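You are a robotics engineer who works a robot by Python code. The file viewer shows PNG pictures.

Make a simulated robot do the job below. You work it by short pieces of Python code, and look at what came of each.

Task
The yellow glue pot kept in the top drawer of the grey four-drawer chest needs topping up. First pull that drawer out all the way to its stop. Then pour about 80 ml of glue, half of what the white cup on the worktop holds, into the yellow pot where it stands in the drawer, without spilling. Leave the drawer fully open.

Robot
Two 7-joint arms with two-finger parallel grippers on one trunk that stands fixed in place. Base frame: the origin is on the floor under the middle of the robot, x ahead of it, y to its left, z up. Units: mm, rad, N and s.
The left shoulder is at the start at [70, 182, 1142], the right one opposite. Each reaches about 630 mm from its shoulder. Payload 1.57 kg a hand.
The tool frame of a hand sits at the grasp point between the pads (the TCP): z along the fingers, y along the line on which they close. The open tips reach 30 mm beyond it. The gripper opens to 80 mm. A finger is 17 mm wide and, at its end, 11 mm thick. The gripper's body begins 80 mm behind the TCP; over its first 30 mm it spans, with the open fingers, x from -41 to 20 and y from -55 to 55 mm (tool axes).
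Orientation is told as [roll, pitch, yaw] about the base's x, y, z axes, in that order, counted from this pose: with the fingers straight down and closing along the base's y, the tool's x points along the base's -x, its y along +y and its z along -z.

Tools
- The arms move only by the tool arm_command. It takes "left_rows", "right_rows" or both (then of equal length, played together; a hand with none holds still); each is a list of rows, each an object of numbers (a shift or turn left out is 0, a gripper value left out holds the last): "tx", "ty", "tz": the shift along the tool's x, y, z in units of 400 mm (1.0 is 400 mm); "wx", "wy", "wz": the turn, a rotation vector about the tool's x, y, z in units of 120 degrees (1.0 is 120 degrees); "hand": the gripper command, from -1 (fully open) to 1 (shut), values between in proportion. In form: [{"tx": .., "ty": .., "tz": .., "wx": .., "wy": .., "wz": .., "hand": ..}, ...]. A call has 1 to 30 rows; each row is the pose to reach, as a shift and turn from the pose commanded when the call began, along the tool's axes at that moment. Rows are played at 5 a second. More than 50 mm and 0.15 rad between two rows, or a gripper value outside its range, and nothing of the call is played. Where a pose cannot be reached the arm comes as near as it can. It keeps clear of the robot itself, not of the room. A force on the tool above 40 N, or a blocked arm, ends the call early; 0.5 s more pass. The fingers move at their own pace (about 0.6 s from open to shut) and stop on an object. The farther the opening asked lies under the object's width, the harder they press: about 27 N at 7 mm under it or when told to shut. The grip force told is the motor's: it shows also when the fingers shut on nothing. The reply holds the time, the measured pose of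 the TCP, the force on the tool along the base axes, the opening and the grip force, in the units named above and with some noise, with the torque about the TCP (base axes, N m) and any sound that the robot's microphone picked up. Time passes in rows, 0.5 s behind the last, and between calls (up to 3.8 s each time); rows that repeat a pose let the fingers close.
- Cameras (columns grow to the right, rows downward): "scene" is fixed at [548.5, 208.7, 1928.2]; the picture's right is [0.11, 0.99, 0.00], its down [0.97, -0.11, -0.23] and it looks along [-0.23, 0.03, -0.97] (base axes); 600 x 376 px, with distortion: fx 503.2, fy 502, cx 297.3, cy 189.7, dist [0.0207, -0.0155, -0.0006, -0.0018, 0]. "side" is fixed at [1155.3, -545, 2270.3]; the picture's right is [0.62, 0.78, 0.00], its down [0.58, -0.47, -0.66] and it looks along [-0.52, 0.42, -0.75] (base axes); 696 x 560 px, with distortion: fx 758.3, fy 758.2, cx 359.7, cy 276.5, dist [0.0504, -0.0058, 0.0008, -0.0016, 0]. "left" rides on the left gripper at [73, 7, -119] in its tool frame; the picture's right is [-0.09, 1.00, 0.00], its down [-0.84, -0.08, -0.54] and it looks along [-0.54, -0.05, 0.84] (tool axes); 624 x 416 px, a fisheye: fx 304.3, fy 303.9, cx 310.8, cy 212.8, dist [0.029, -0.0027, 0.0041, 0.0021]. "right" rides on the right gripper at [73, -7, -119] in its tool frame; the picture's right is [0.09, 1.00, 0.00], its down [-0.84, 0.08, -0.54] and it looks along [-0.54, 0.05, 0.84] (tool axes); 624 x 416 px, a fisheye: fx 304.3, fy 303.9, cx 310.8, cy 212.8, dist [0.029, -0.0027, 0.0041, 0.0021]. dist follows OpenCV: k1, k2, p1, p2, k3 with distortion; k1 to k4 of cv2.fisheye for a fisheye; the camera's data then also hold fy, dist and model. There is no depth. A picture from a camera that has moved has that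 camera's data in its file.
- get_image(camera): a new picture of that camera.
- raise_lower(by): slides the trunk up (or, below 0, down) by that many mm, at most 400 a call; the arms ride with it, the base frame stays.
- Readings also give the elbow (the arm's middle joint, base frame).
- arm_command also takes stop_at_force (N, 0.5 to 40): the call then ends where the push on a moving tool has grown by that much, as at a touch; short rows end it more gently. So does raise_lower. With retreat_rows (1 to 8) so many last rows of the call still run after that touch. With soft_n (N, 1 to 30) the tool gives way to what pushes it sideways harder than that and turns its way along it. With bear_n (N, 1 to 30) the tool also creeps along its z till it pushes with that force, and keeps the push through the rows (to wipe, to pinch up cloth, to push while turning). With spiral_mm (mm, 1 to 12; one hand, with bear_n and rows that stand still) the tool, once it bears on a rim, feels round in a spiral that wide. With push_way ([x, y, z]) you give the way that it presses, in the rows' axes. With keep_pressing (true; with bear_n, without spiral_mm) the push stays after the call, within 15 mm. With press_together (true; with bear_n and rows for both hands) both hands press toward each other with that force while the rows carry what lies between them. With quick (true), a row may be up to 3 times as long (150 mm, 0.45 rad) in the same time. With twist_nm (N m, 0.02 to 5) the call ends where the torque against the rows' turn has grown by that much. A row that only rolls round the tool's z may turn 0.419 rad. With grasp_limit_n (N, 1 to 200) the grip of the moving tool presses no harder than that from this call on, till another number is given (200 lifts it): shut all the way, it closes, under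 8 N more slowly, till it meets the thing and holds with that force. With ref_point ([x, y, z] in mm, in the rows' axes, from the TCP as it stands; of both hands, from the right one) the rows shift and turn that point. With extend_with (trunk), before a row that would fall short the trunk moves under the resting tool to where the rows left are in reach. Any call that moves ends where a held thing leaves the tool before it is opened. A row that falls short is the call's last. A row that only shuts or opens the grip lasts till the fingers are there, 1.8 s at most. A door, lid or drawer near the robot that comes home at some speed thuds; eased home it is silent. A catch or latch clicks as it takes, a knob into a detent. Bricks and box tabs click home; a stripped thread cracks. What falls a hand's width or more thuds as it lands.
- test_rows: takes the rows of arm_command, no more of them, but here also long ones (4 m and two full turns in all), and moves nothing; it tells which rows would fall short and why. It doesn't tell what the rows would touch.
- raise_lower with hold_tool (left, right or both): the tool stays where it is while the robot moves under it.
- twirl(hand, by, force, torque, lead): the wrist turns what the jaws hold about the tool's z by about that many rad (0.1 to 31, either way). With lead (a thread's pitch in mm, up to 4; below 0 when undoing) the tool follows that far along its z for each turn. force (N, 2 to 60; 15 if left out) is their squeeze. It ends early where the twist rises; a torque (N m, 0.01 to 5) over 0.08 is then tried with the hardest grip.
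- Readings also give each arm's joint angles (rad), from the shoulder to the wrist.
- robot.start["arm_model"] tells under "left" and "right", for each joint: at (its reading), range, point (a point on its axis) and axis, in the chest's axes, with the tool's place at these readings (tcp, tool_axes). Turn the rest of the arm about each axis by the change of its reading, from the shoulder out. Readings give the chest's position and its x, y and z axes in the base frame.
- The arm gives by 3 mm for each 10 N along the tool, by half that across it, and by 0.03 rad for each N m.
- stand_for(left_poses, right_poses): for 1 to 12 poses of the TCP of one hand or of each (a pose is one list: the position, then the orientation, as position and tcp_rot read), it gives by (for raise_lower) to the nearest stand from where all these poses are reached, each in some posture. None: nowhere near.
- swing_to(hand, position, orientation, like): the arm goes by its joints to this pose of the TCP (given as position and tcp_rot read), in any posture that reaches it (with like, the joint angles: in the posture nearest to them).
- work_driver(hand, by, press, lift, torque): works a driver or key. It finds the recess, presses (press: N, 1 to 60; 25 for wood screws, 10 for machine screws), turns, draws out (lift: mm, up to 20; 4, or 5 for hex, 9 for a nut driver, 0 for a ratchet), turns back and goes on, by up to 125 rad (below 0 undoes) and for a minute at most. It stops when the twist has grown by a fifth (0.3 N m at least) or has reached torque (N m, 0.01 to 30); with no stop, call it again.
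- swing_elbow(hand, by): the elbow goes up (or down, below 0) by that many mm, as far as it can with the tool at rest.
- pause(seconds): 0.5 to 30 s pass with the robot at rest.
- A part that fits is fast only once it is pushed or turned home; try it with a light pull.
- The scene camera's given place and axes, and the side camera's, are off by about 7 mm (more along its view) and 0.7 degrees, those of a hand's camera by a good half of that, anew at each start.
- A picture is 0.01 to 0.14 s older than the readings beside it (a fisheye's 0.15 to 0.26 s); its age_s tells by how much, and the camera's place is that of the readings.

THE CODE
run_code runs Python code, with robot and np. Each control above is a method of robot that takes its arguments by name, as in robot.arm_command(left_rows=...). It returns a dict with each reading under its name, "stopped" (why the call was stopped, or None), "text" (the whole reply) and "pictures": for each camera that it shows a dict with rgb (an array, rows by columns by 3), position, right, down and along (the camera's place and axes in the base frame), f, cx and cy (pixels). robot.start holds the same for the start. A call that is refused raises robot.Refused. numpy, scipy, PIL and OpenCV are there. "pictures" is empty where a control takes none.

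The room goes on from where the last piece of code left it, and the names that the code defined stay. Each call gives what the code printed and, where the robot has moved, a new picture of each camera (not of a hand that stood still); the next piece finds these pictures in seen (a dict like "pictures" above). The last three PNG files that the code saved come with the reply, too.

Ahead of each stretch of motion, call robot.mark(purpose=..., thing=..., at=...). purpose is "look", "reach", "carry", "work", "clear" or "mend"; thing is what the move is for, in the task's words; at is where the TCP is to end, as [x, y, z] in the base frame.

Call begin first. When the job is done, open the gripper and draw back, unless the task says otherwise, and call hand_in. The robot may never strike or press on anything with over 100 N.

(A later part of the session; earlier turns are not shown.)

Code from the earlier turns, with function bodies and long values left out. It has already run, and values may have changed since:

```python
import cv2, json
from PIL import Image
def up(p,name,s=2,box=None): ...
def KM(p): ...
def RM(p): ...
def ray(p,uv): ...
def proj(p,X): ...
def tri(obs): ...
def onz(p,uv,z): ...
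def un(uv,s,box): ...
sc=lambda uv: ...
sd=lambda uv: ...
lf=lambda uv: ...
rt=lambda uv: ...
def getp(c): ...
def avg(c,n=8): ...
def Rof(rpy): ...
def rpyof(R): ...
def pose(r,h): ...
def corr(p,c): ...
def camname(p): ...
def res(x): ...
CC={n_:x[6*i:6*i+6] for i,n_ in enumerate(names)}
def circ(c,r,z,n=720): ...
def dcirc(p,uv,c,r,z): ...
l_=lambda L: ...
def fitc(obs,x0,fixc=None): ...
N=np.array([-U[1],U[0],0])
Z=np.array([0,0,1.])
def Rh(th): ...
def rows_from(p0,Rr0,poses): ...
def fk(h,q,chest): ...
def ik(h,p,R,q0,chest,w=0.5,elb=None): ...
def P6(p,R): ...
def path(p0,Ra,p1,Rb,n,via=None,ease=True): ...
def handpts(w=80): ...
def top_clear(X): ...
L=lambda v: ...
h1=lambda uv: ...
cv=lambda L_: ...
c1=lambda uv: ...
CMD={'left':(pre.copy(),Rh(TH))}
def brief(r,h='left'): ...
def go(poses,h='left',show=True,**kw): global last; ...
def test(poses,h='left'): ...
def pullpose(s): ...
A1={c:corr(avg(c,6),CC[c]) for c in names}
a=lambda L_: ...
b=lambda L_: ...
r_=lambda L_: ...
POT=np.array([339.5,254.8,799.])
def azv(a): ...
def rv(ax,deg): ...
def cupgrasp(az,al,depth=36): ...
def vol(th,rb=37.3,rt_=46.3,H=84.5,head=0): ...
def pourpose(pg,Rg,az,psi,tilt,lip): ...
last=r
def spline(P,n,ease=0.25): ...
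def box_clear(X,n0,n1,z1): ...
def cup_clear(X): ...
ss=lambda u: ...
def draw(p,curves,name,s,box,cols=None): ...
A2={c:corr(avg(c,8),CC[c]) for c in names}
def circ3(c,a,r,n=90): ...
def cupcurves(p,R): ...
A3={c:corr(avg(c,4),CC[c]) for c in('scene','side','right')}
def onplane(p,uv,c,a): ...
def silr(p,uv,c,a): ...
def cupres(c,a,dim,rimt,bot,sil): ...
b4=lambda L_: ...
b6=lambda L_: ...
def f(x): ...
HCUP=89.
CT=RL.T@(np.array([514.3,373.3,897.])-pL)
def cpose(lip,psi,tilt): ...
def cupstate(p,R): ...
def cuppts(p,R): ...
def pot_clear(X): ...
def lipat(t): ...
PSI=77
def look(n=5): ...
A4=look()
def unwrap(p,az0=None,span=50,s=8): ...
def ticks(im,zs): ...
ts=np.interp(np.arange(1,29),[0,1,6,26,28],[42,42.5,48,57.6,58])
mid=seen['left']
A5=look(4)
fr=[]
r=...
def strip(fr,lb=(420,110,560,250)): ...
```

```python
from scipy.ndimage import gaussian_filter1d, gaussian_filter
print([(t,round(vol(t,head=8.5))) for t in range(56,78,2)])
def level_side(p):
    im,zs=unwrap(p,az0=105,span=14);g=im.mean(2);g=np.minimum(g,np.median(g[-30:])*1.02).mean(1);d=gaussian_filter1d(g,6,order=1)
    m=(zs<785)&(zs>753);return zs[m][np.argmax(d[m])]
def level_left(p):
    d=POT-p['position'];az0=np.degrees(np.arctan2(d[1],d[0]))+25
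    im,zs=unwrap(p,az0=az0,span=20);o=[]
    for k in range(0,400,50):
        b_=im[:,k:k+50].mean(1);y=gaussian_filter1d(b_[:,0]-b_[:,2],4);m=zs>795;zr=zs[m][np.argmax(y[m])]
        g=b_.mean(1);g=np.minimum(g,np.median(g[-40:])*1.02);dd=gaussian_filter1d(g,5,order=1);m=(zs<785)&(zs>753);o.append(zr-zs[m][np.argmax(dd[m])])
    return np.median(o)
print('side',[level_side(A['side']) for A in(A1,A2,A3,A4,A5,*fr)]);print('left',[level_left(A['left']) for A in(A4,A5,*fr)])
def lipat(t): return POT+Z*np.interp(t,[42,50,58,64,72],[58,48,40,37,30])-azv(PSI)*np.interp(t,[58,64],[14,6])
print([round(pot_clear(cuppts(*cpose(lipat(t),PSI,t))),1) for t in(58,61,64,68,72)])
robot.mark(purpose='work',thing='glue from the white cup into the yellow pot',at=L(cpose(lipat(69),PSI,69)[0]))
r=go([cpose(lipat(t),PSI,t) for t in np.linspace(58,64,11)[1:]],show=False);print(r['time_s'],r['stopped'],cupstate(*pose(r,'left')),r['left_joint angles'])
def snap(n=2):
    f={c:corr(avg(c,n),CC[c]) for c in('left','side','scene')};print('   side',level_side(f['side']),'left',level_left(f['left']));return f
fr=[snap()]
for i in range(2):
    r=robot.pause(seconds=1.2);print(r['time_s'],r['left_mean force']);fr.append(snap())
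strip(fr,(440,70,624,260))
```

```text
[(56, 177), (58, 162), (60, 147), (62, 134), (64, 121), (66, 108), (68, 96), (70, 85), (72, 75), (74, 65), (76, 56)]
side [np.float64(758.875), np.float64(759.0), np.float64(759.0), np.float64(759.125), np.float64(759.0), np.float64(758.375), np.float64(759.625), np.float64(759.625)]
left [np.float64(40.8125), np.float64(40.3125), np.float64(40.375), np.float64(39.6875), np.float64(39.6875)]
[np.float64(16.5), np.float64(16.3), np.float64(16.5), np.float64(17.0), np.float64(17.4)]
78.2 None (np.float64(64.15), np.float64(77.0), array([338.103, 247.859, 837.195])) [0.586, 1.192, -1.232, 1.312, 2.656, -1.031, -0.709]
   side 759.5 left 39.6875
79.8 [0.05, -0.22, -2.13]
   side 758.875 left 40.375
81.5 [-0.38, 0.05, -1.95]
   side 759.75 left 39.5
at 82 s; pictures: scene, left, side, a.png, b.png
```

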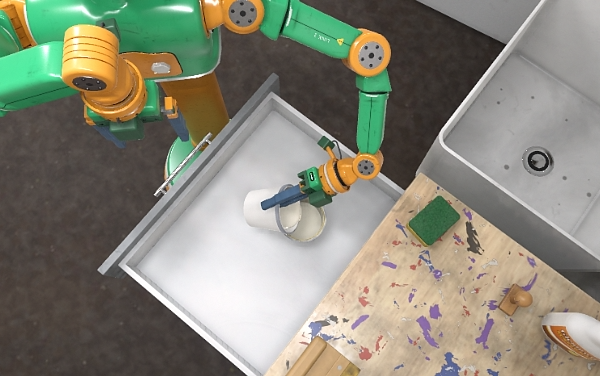

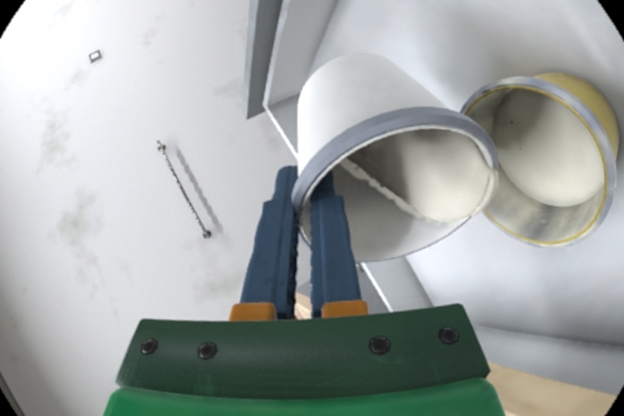

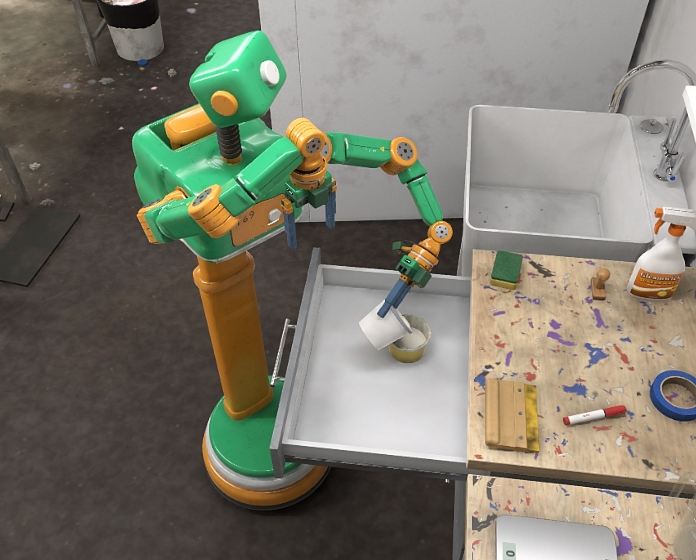

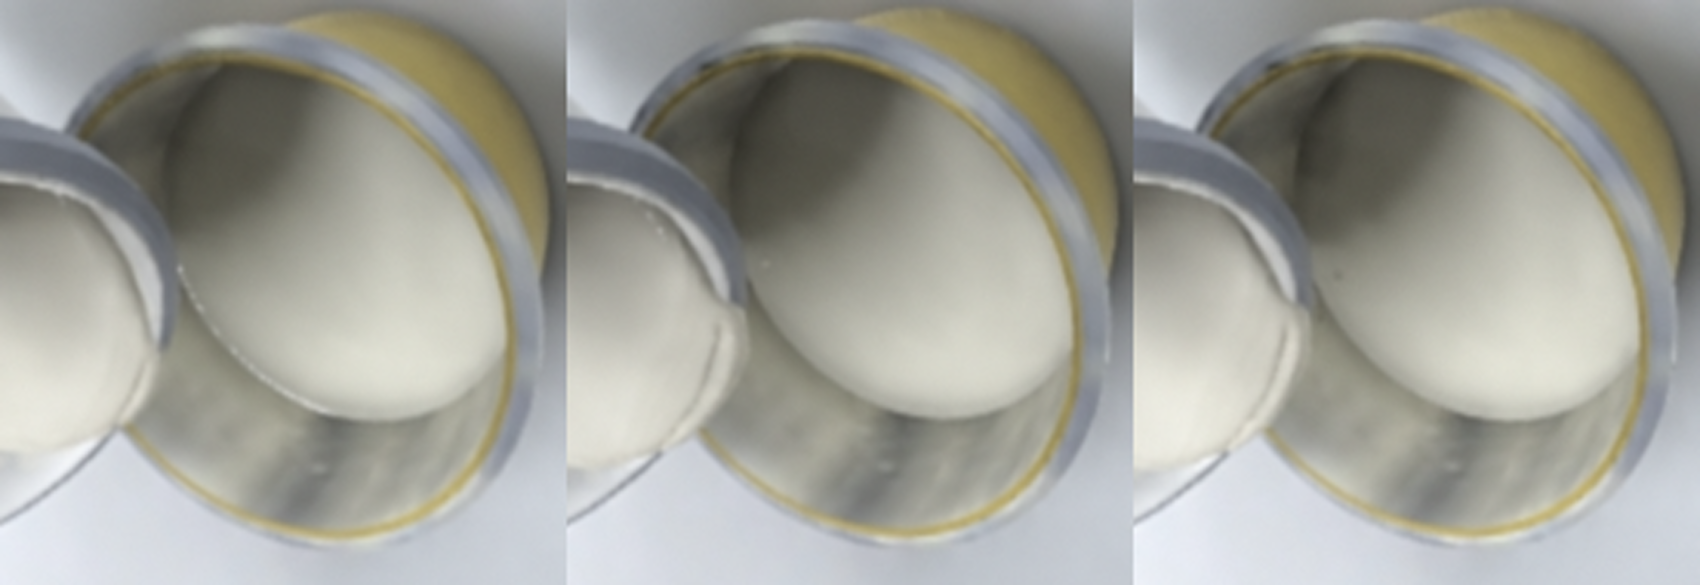

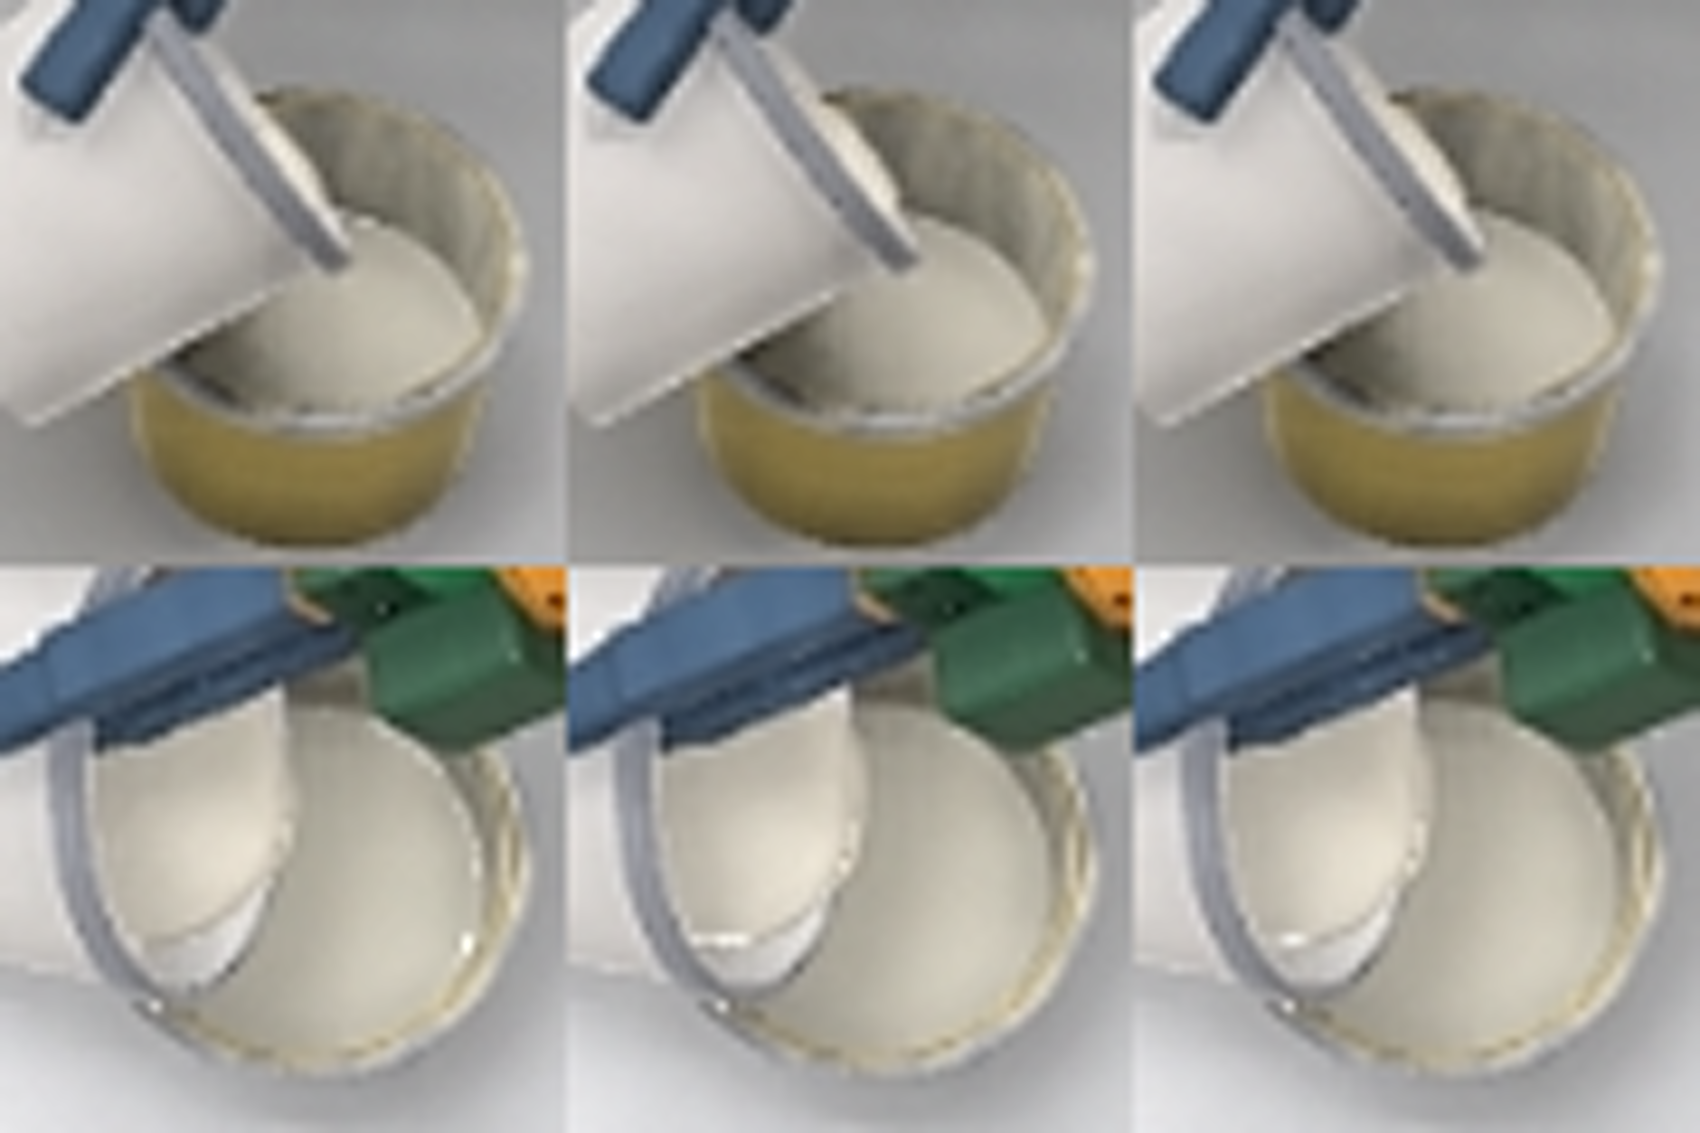

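```python
def ml(dz): return np.pi*(45.2+0.055*dz)**2*dz/1000
LOG=[]
def meas(r):
    f={c:corr(avg(c,1),CC[c]) for c in('left','side')}
    a_,b_=ml(level_side(f['side'])-758.4),ml(41.2-level_left(f['left']))
    LOG.append((r['time_s'],a_,b_,r.get('left_mean force',[0,0,np.nan])[2]));print(np.round(LOG[-1],2));return f,(a_+b_)/2
r=robot.pause(seconds=0.5);f,v=meas(r);fr=[f]
if v<35:
    r=go([cpose(lipat(t),PSI,t) for t in np.linspace(64,68,7)[1:]],show=False);print(r['stopped'],cupstate(*pose(r,'left')),r['left_joint angles']);f,v=meas(r)
    for i in range(8):
        if v>30: break
        r=robot.pause(seconds=0.8);f,v=meas(r)
fr.append(f)
f['scene']=fr[0]['scene']=getp('scene')
strip(fr,(440,70,624,260))
```

```text
[86.2  16.79 19.07 -1.54]
None (np.float64(67.97), np.float64(76.9), array([336.654, 248.498, 832.43 ])) [0.456, 1.11, -1.009, 1.171, 2.587, -1.189, -0.691]
[88.   19.23 24.37   nan]
[89.   20.86 25.6  -1.7 ]
[90.   24.94 28.87 -1.77]
[91.   27.4  30.92 -1.81]
[92.1  28.22 32.15 -1.78]
at 92 s; pictures: scene, left, side, a.png, b.png
```

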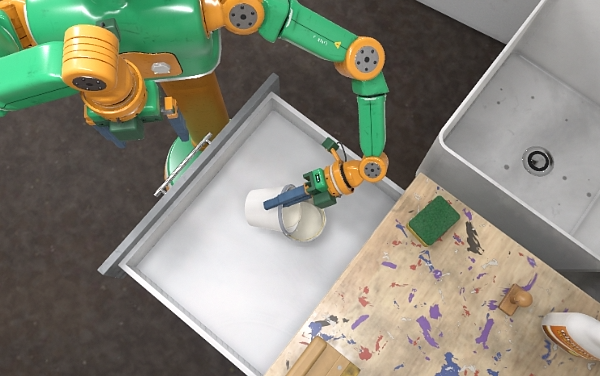

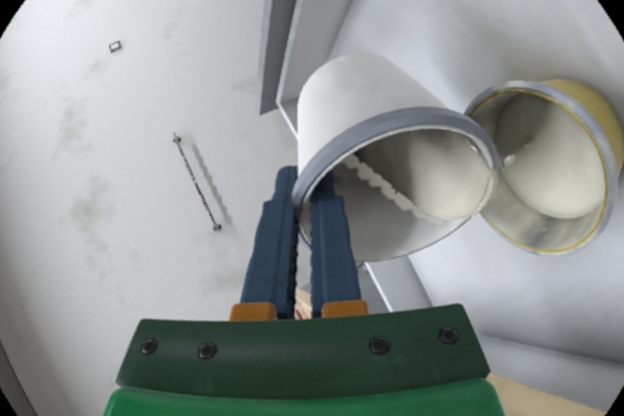

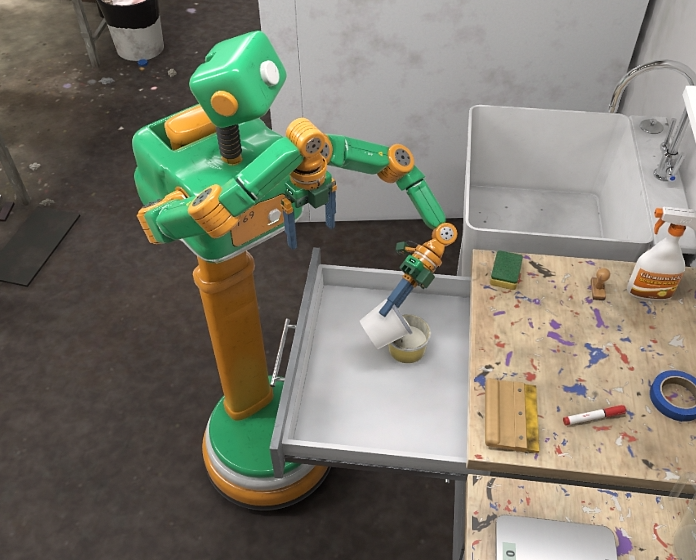

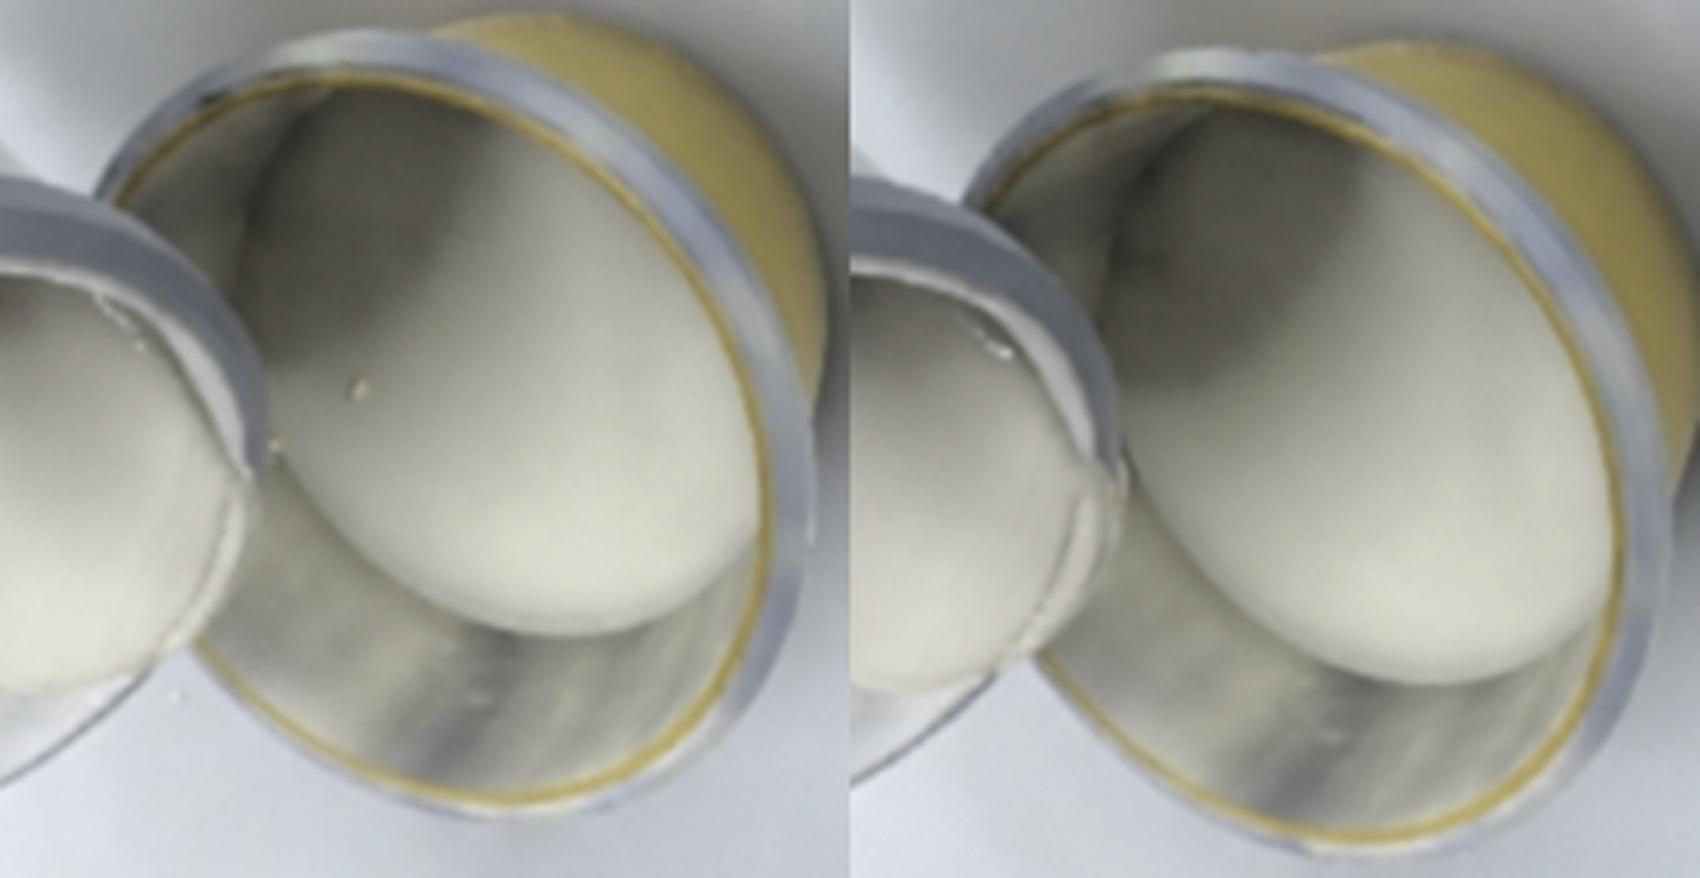

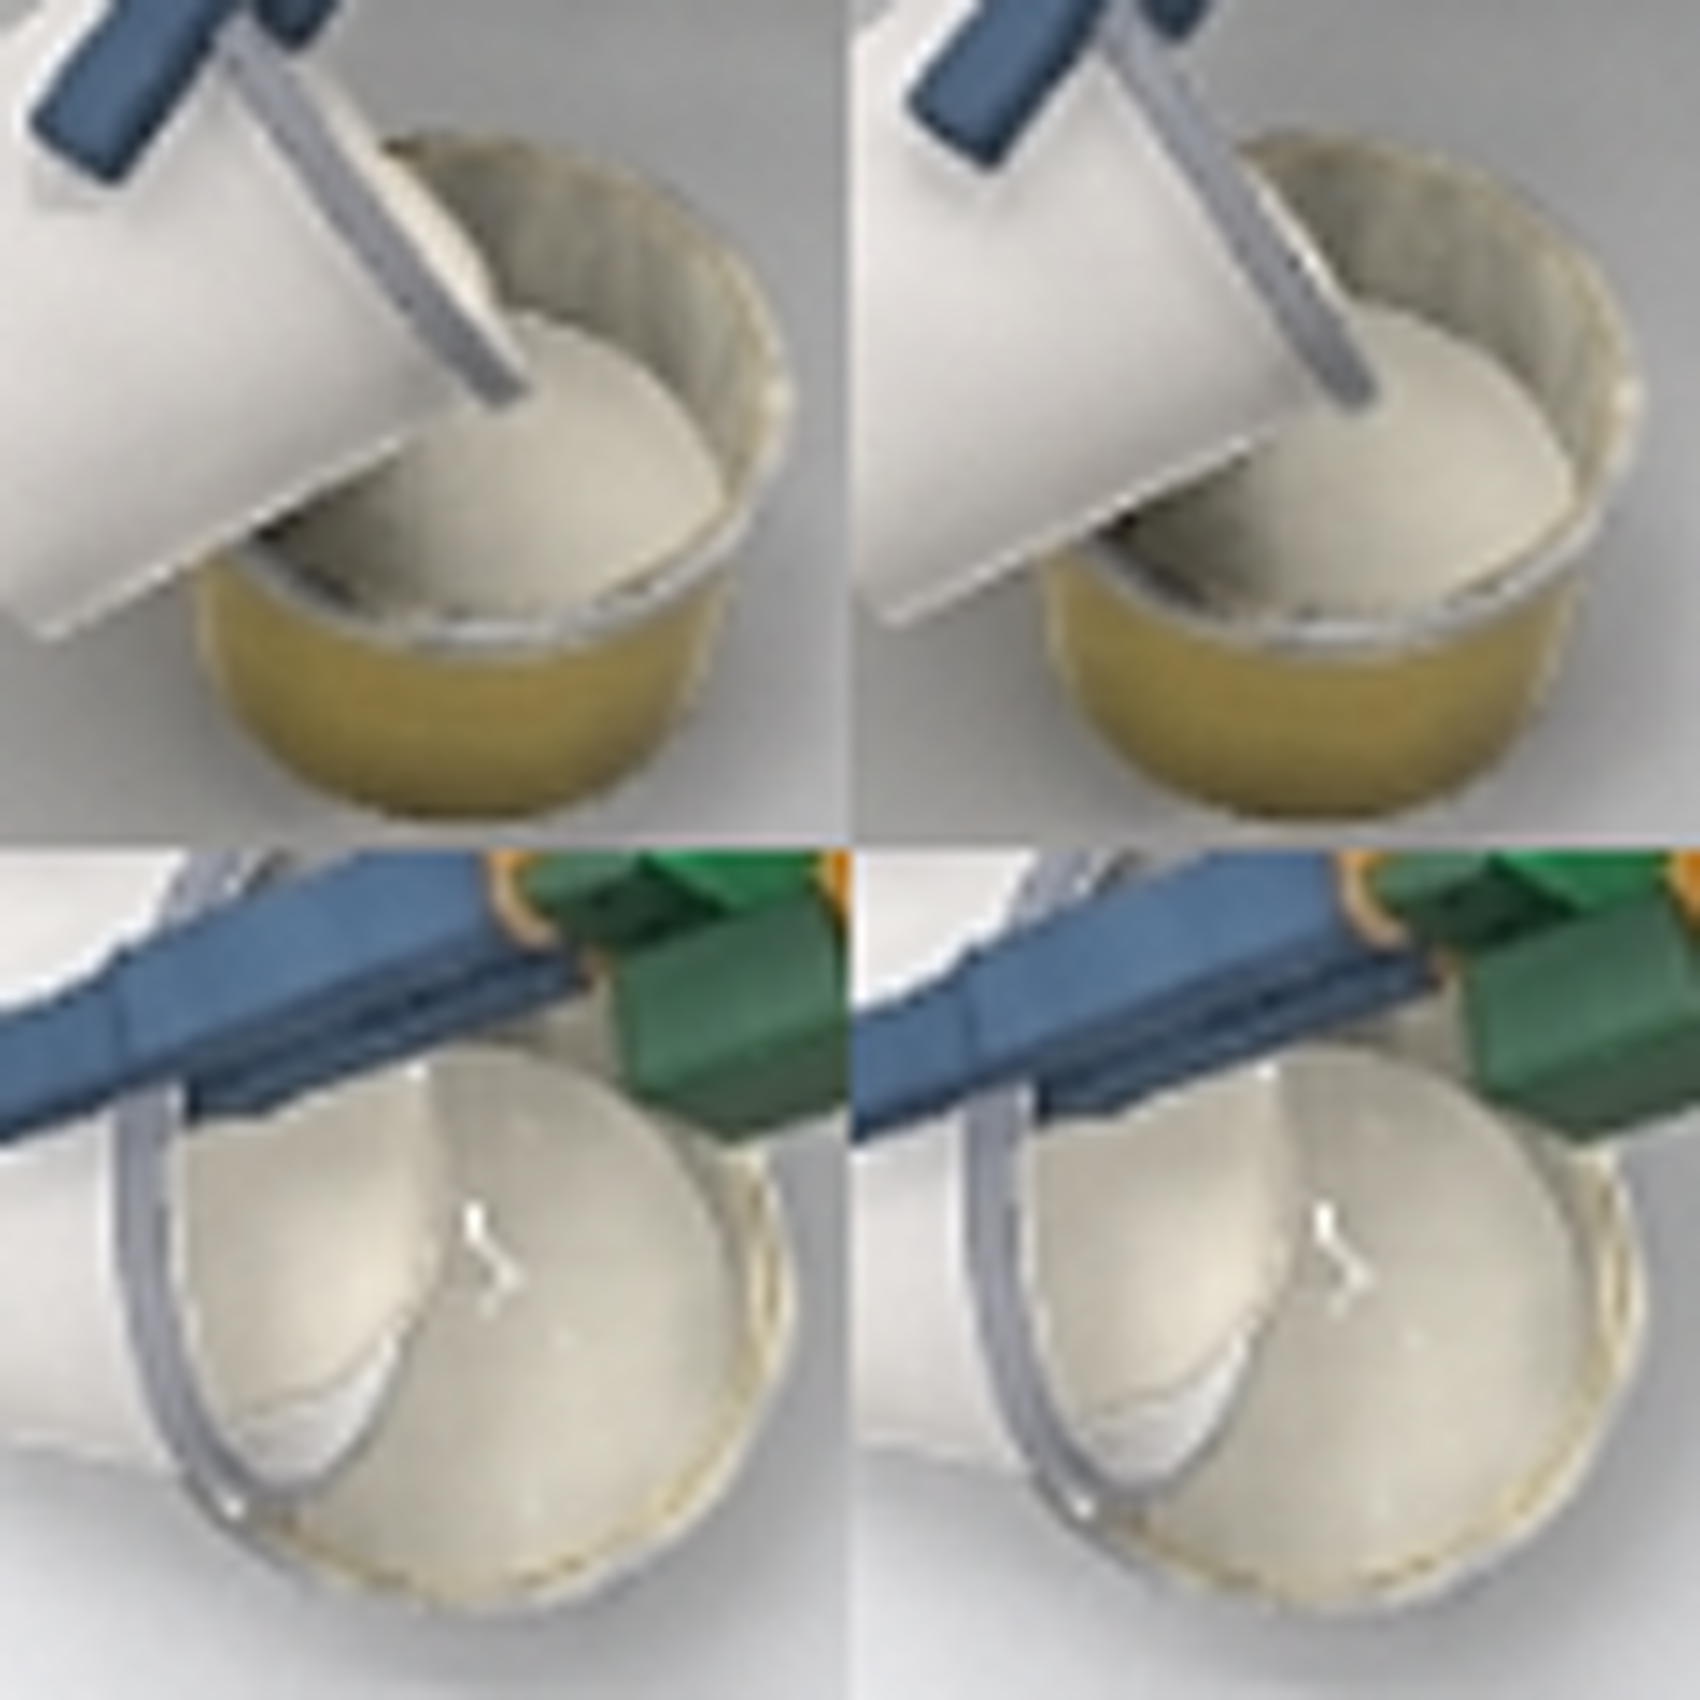

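```python
def lipat(t): return POT+Z*np.interp(t,[30,42,50,58,64,68,76,80],[74,59,49,41,37,33.5,21,18])-azv(PSI)*6
print([round(pot_clear(cuppts(*cpose(lipat(t),PSI,t))),1) for t in(30,42,50,58,68,72,76,80)])
def lipback(t): return POT+Z*np.interp(t,[30,42,50,58,64,68,76,80],[82,68,57,46,39,33.5,21,18])-azv(PSI)*6
print([round(pot_clear(cuppts(*cpose(lipback(t),PSI,t))),1) for t in(30,42,50,58,68,72,76,80)])
def meas2(r):
    f,v=meas(r);a_,b_=LOG[-1][1:3]
    return f,(v if abs(a_-b_)<12 else a_+2)
robot.mark(purpose='work',thing='glue from the white cup into the yellow pot',at=L(cpose(lipat(76),PSI,76)[0]))
r=go([cpose(lipat(t),PSI,t) for t in np.linspace(68,76,13)[1:]],show=False);print(r['stopped'],cupstate(*pose(r,'left')),r['left_joint angles']);f,v=meas2(r)
fr=[f];T=76;done=False
for i in range(26):
    if v>=76.5: done=True;break
    rate=(LOG[-1][1]+LOG[-1][2]-LOG[-4][1]-LOG[-4][2])/2/(LOG[-1][0]-LOG[-4][0])
    if i>=5 and T<80 and v<68 and rate<2.2:
        r=go([cpose(lipat(t),PSI,t) for t in np.linspace(T,80,9)[1:]],show=False);T=80;print('tilt',r['stopped'],cupstate(*pose(r,'left')))
    else: r=robot.pause(seconds=0.7)
    f,v=meas2(r)
fr.append(f)
if done or v>72:
    u=np.linspace(0,1,13)[1:];ts=T+(42-T)*(0.5*u+0.5*ss(u))
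    robot.mark(purpose='work',thing='white cup, tipped back to end the pour',at=L(cpose(lipback(42),PSI,42)[0]))
    r=go([cpose(lipback(t),PSI,t) for t in ts],show=False);print('back',r['stopped'],cupstate(*pose(r,'left')))
    r=robot.pause(seconds=4);f,v=meas2(r);fr.append(f)
s_=getp('scene')
for f in fr: f['scene']=s_
strip(fr,(440,30,624,290))
Image.fromarray(np.hstack([ticks(*unwrap(A[c])) for c in('left','side') for A in(A4,fr[-1])])).save('c.png')
```

```text
[np.float64(4.5), np.float64(10.4), np.float64(12.0), np.float64(13.9), np.float64(17.0), np.float64(14.7), np.float64(12.3), np.float64(12.0)]
[np.float64(8.8), np.float64(17.0), np.float64(18.6), np.float64(18.5), np.float64(17.0), np.float64(14.7), np.float64(12.3), np.float64(12.0)]
None (np.float64(75.97), np.float64(77.1), array([336.697, 248.147, 821.046])) [0.475, 0.867, -0.834, 0.689, 2.485, -1.545, -0.766]
[95.4  37.26 39.57   nan]
[96.4  43.04 44.95 -1.48]
[97.3  46.36 49.94 -1.87]
[98.3  53.85 53.27 -1.57]
[99.2  55.52 55.36 -1.68]
[100.2   55.52  56.61  -1.48]
[101.1   57.2   59.96  -1.37]
tilt None (np.float64(79.26), np.float64(77.2), array([335.885, 247.686, 818.799]))
[103.3   63.06  66.26    nan]
[104.2   63.9   67.1   -1.47]
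[105.2   64.75  68.79  -1.42]
[106.1   65.59  70.48  -1.02]
[107.1   66.43  71.32  -1.33]
[108.    68.96  73.01  -1.52]
[108.9   69.8   73.44  -1.02]
[109.9   71.49  75.13  -1.44]
[110.8   71.49  75.13  -1.53]
[111.8   73.18  77.25  -1.59]
[112.7   73.18  77.25  -1.12]
[113.6   74.03  78.95  -1.08]
[114.5   74.03  78.95  -1.24]
[115.5   74.03  79.37  -1.01]
back None (np.float64(41.45), np.float64(77.0), array([335.849, 245.5  , 868.668]))
[122.4   85.93  83.2   -1.18]
at 122 s; pictures: scene, left, side, a.png, b.png, c.png
```

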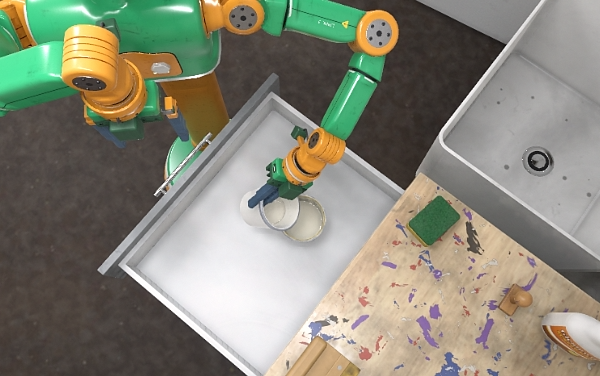

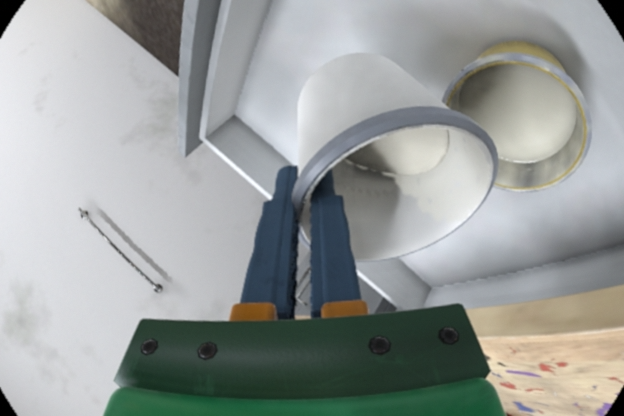

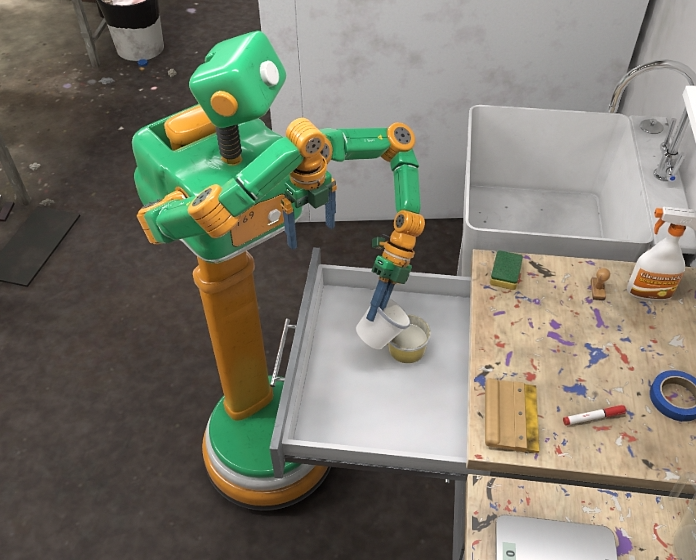

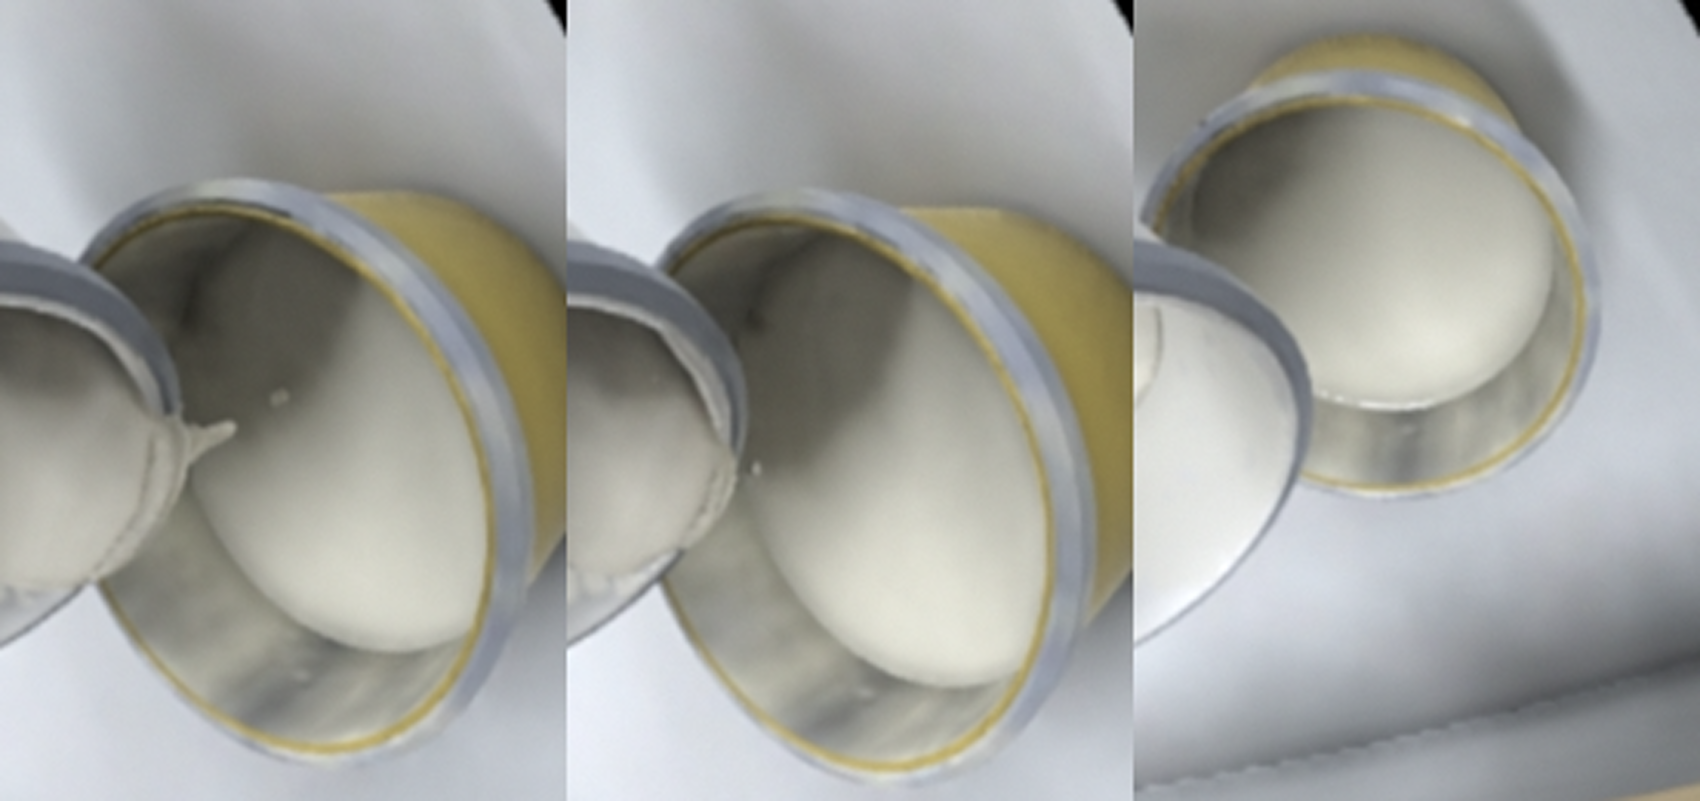

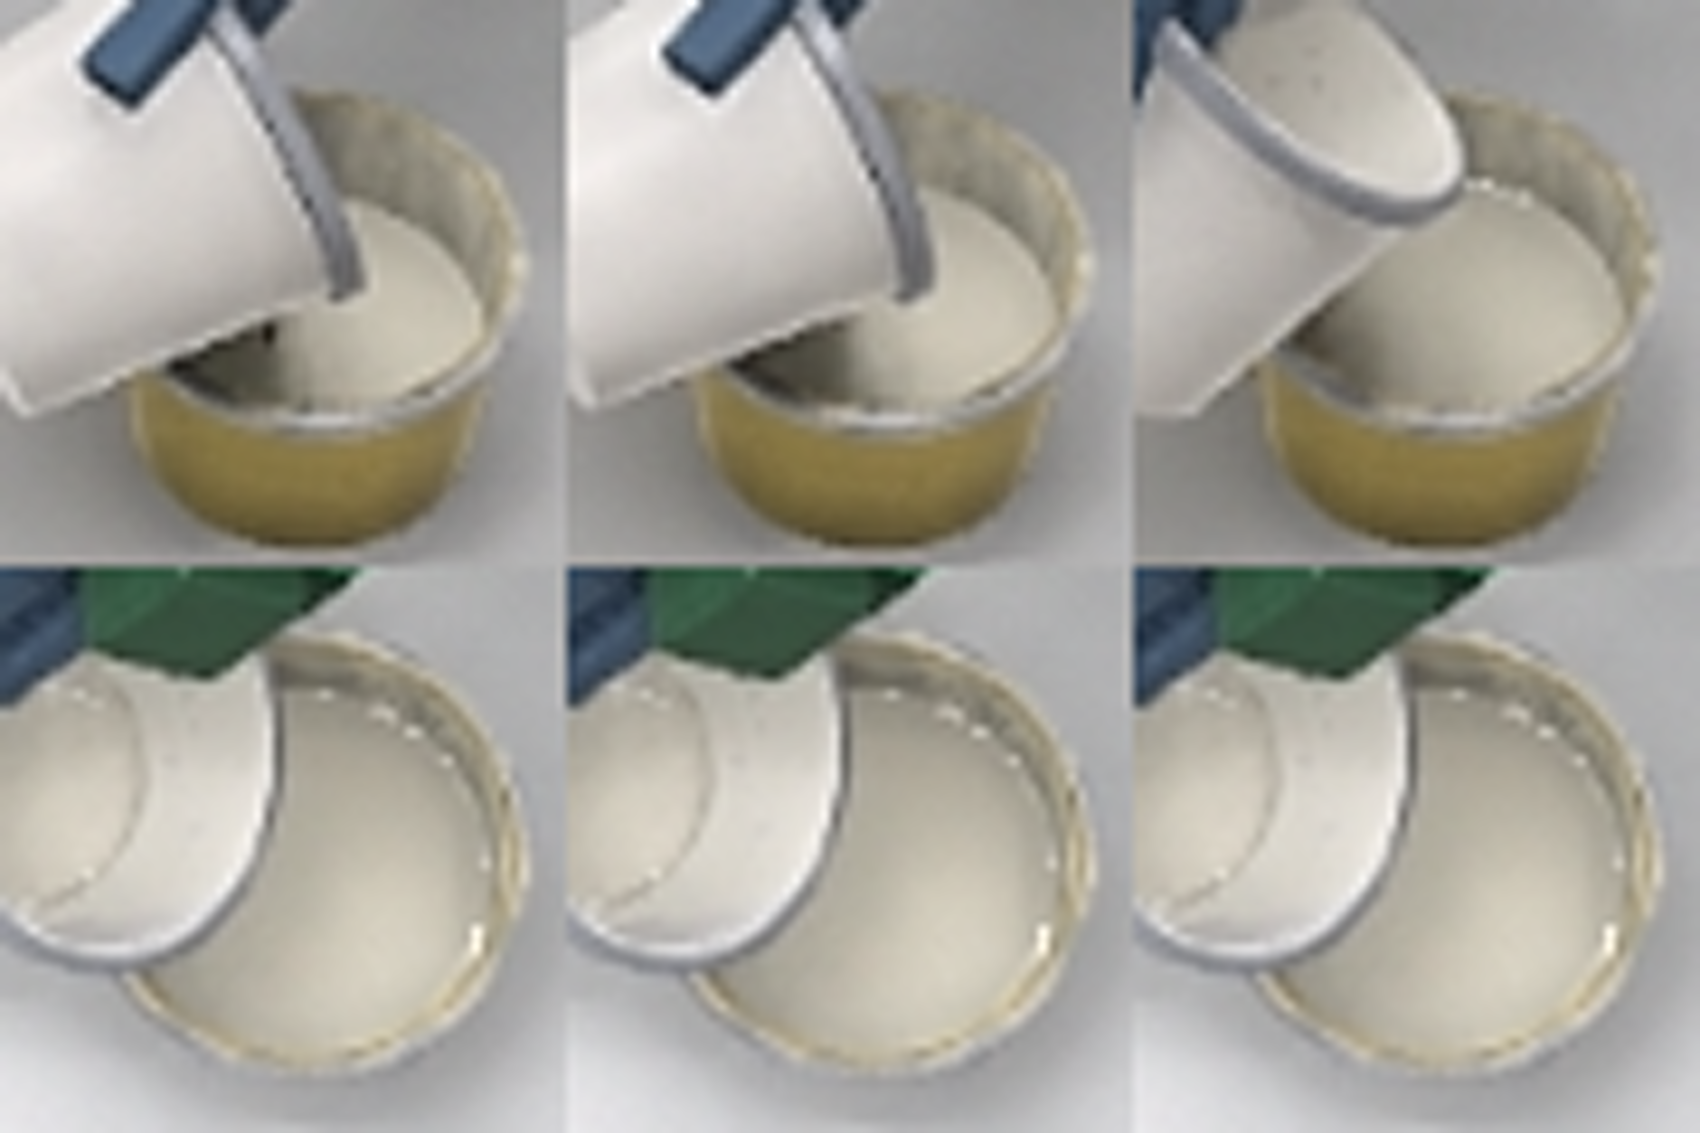

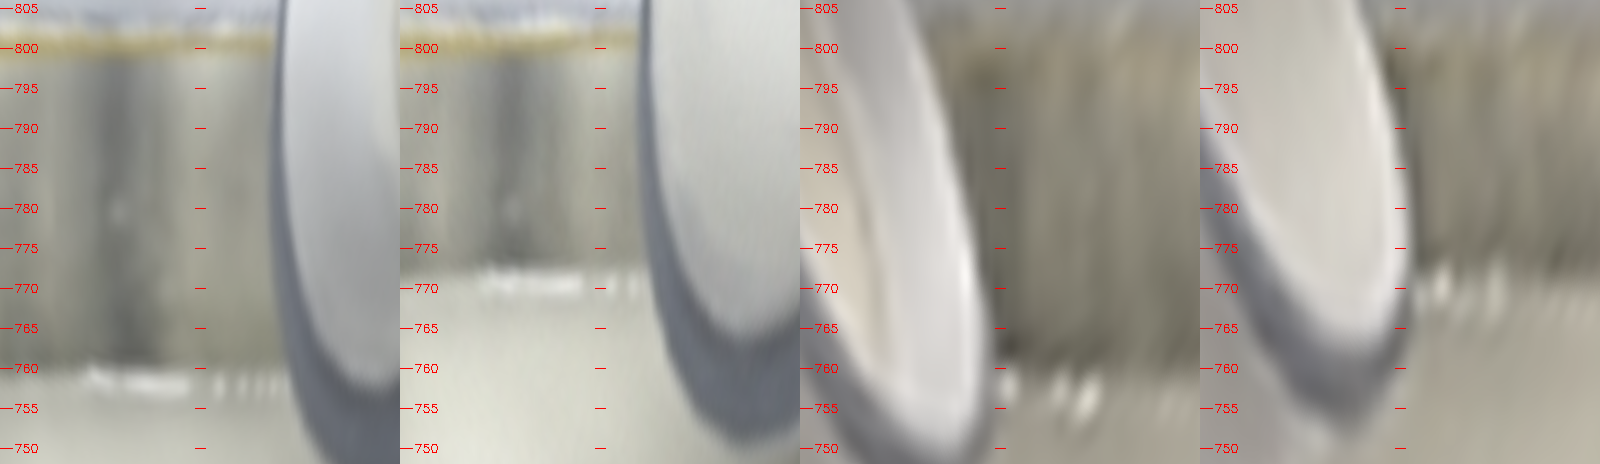

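```python
base=np.array([517.5,375.5,870.])
lipF=base+azv(67)*48.5+Z*HCUP
way=[lipback(42),np.array([360,260,930]),np.array([415,303,978]),lipF+N*70+Z*28,lipF+N*14+Z*21,lipF+Z*6]
PP,s=spline(way,26,0.35)
back=[cpose(p,PSI+(67-PSI)*ss(u/0.8),42*np.interp(u,[0,.4,.55,.68,1],[1,.3,.08,0,0])) for p,u in zip(PP,s)]
print([(round(top_clear(cuppts(*q))),round(pot_clear(cuppts(*q)))) for q in back])
down=[cpose(lipF+Z*z,67,0) for z in(4,2,0.5,-1,-2.5,-4)]
t=test(back[1::2]+down);print(t);assert t.startswith('every')
assert min(pot_clear(cuppts(*q)) for q in back)>12 and min(top_clear(cuppts(*q)) for q in back)>5
robot.mark(purpose='carry',thing='white cup',at=L(cpose(lipF,67,0)[0]))
r=go(back);p,R_=pose(r,'left');print(cupstate(p,R_)[0],p+R_@CT)
assert not r['stopped']
r=go(down,stop_at_force=3);p,R_=pose(r,'left');print(cupstate(p,R_)[0],p+R_@CT)
r=robot.pause(seconds=0.8);print(r['left_mean force'])
```

```text
[(137, 17), (137, 18), (137, 20), (136, 22), (135, 27), (134, 35), (132, 44), (131, 54), (128, 64), (120, 75), (104, 84), (84, 90), (64, 93), (44, 95), (30, 97), (27, 100), (28, 107), (28, 115), (26, 125), (24, 133), (22, 139), (18, 142), (13, 143), (9, 143), (7, 143), (6, 143)]
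every row is in reach
t 127.8 stopped None
   left_position [497.2, 332.1, 962.0]
   left_tcp_rot [0.13, -0.346, -0.445]
   left_ft_force [0.0, 0.3, -0.9]
   left_moment [-0.05, 0.05, 0.04]
   left_grip_width 5.6
   left_finger_force 26.4
   left_joint angles [1.052, 0.836, -0.915, 1.047, 1.143, -1.239, -0.33]
   left_elbow [213.3, 332.2, 1162.2]
   left joints allow a turn about the tool's z of [2.618, -3.491]
   trunk travel left (down, up) [-866.0, 74.0]
   chest position [4.4, 3.5, 1228.0]
   stops so far 1
   err [-1.654 -2.461  4.121] [ 0.008 -0.004  0.003]
0.54 [516.072 373.779 880.547]
t 129.4 stopped None
   left_position [497.3, 331.2, 952.3]
   left_tcp_rot [0.134, -0.344, -0.447]
   left_ft_force [-0.3, 0.2, -0.9]
   left_moment [-0.05, -0.01, 0.0]
   left_grip_width 5.6
   left_finger_force 27.2
   left_joint angles [1.03, 0.826, -0.916, 1.031, 1.138, -1.21, -0.337]
   left_elbow [215.1, 330.9, 1158.2]
   left joints allow a turn about the tool's z of [2.618, -3.491]
   trunk travel left (down, up) [-866.0, 74.0]
   chest position [4.4, 3.4, 1228.0]
   stops so far 1
   err [-1.554 -3.361  4.421] [ 0.013 -0.004  0.002]
0.76 [516.184 373.213 871.022]
[-0.11, -0.3, -1.36]
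at 130 s; pictures: scene, left, side
```

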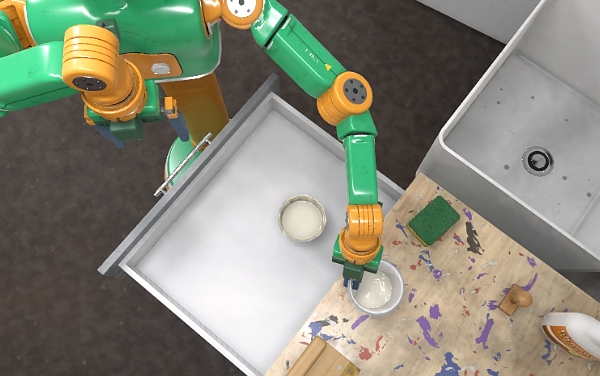

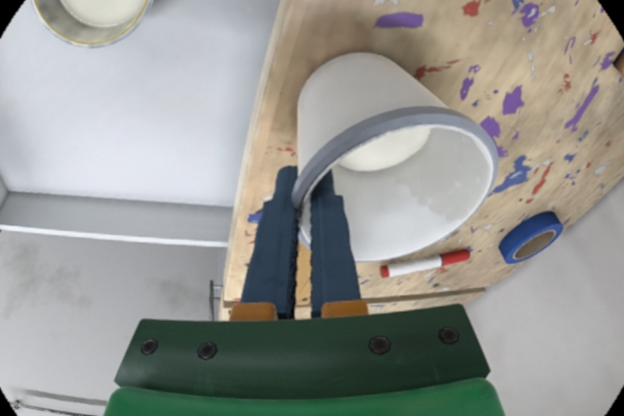

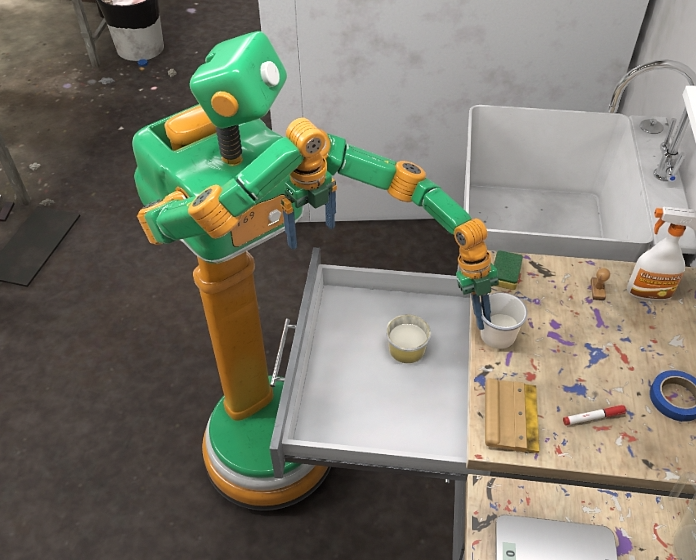

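```python
CMD['left']=pose(r,'left');p0,Ra=CMD['left']
Rf=cpose(lipF,67,0)[1]
r=go([(p0-Z*z,Rf) for z in(1,2,3,4,5,6)],stop_at_force=2.5);p,R_=pose(r,'left');print(cupstate(p,R_)[0],p+R_@CT)
r=robot.pause(seconds=0.8);print(r['left_mean force']);CMD['left']=pose(r,'left')
```

```text
resync [ 0.  -0.3  5.1]
t 135.3 stopped stopped in row 3 (left hand): the force on the tool changed by as much as was asked; the commanded pose now lies on the row's line, as far along as the tool got
   left_position [497.7, 331.4, 951.3]
   left_tcp_rot [0.119, -0.34, -0.448]
   left_ft_force [0.8, -1.0, -0.1]
   left_moment [0.01, -0.01, 0.01]
   left_grip_width 5.6
   left_finger_force 27.4
   left_joint angles [1.045, 0.808, -0.913, 0.984, 1.152, -1.218, -0.377]
   left_elbow [215.9, 326.8, 1158.8]
   left joints allow a turn about the tool's z of [2.618, -3.491]
   trunk travel left (down, up) [-866.0, 74.0]
   chest position [4.3, 3.4, 1228.0]
   stops so far 1
   stopped in row 3 (left hand) the force on the tool changed by as much as was asked; the commanded pose now lies on the row's line, as far along as the tool got
   err [ 0.  -0.3  5.1] [ 0.002  0.006 -0.004]
0.34 [516.041 372.402 869.384]
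[-0.02, -0.27, -0.72]
at 136 s; pictures: scene, side
```

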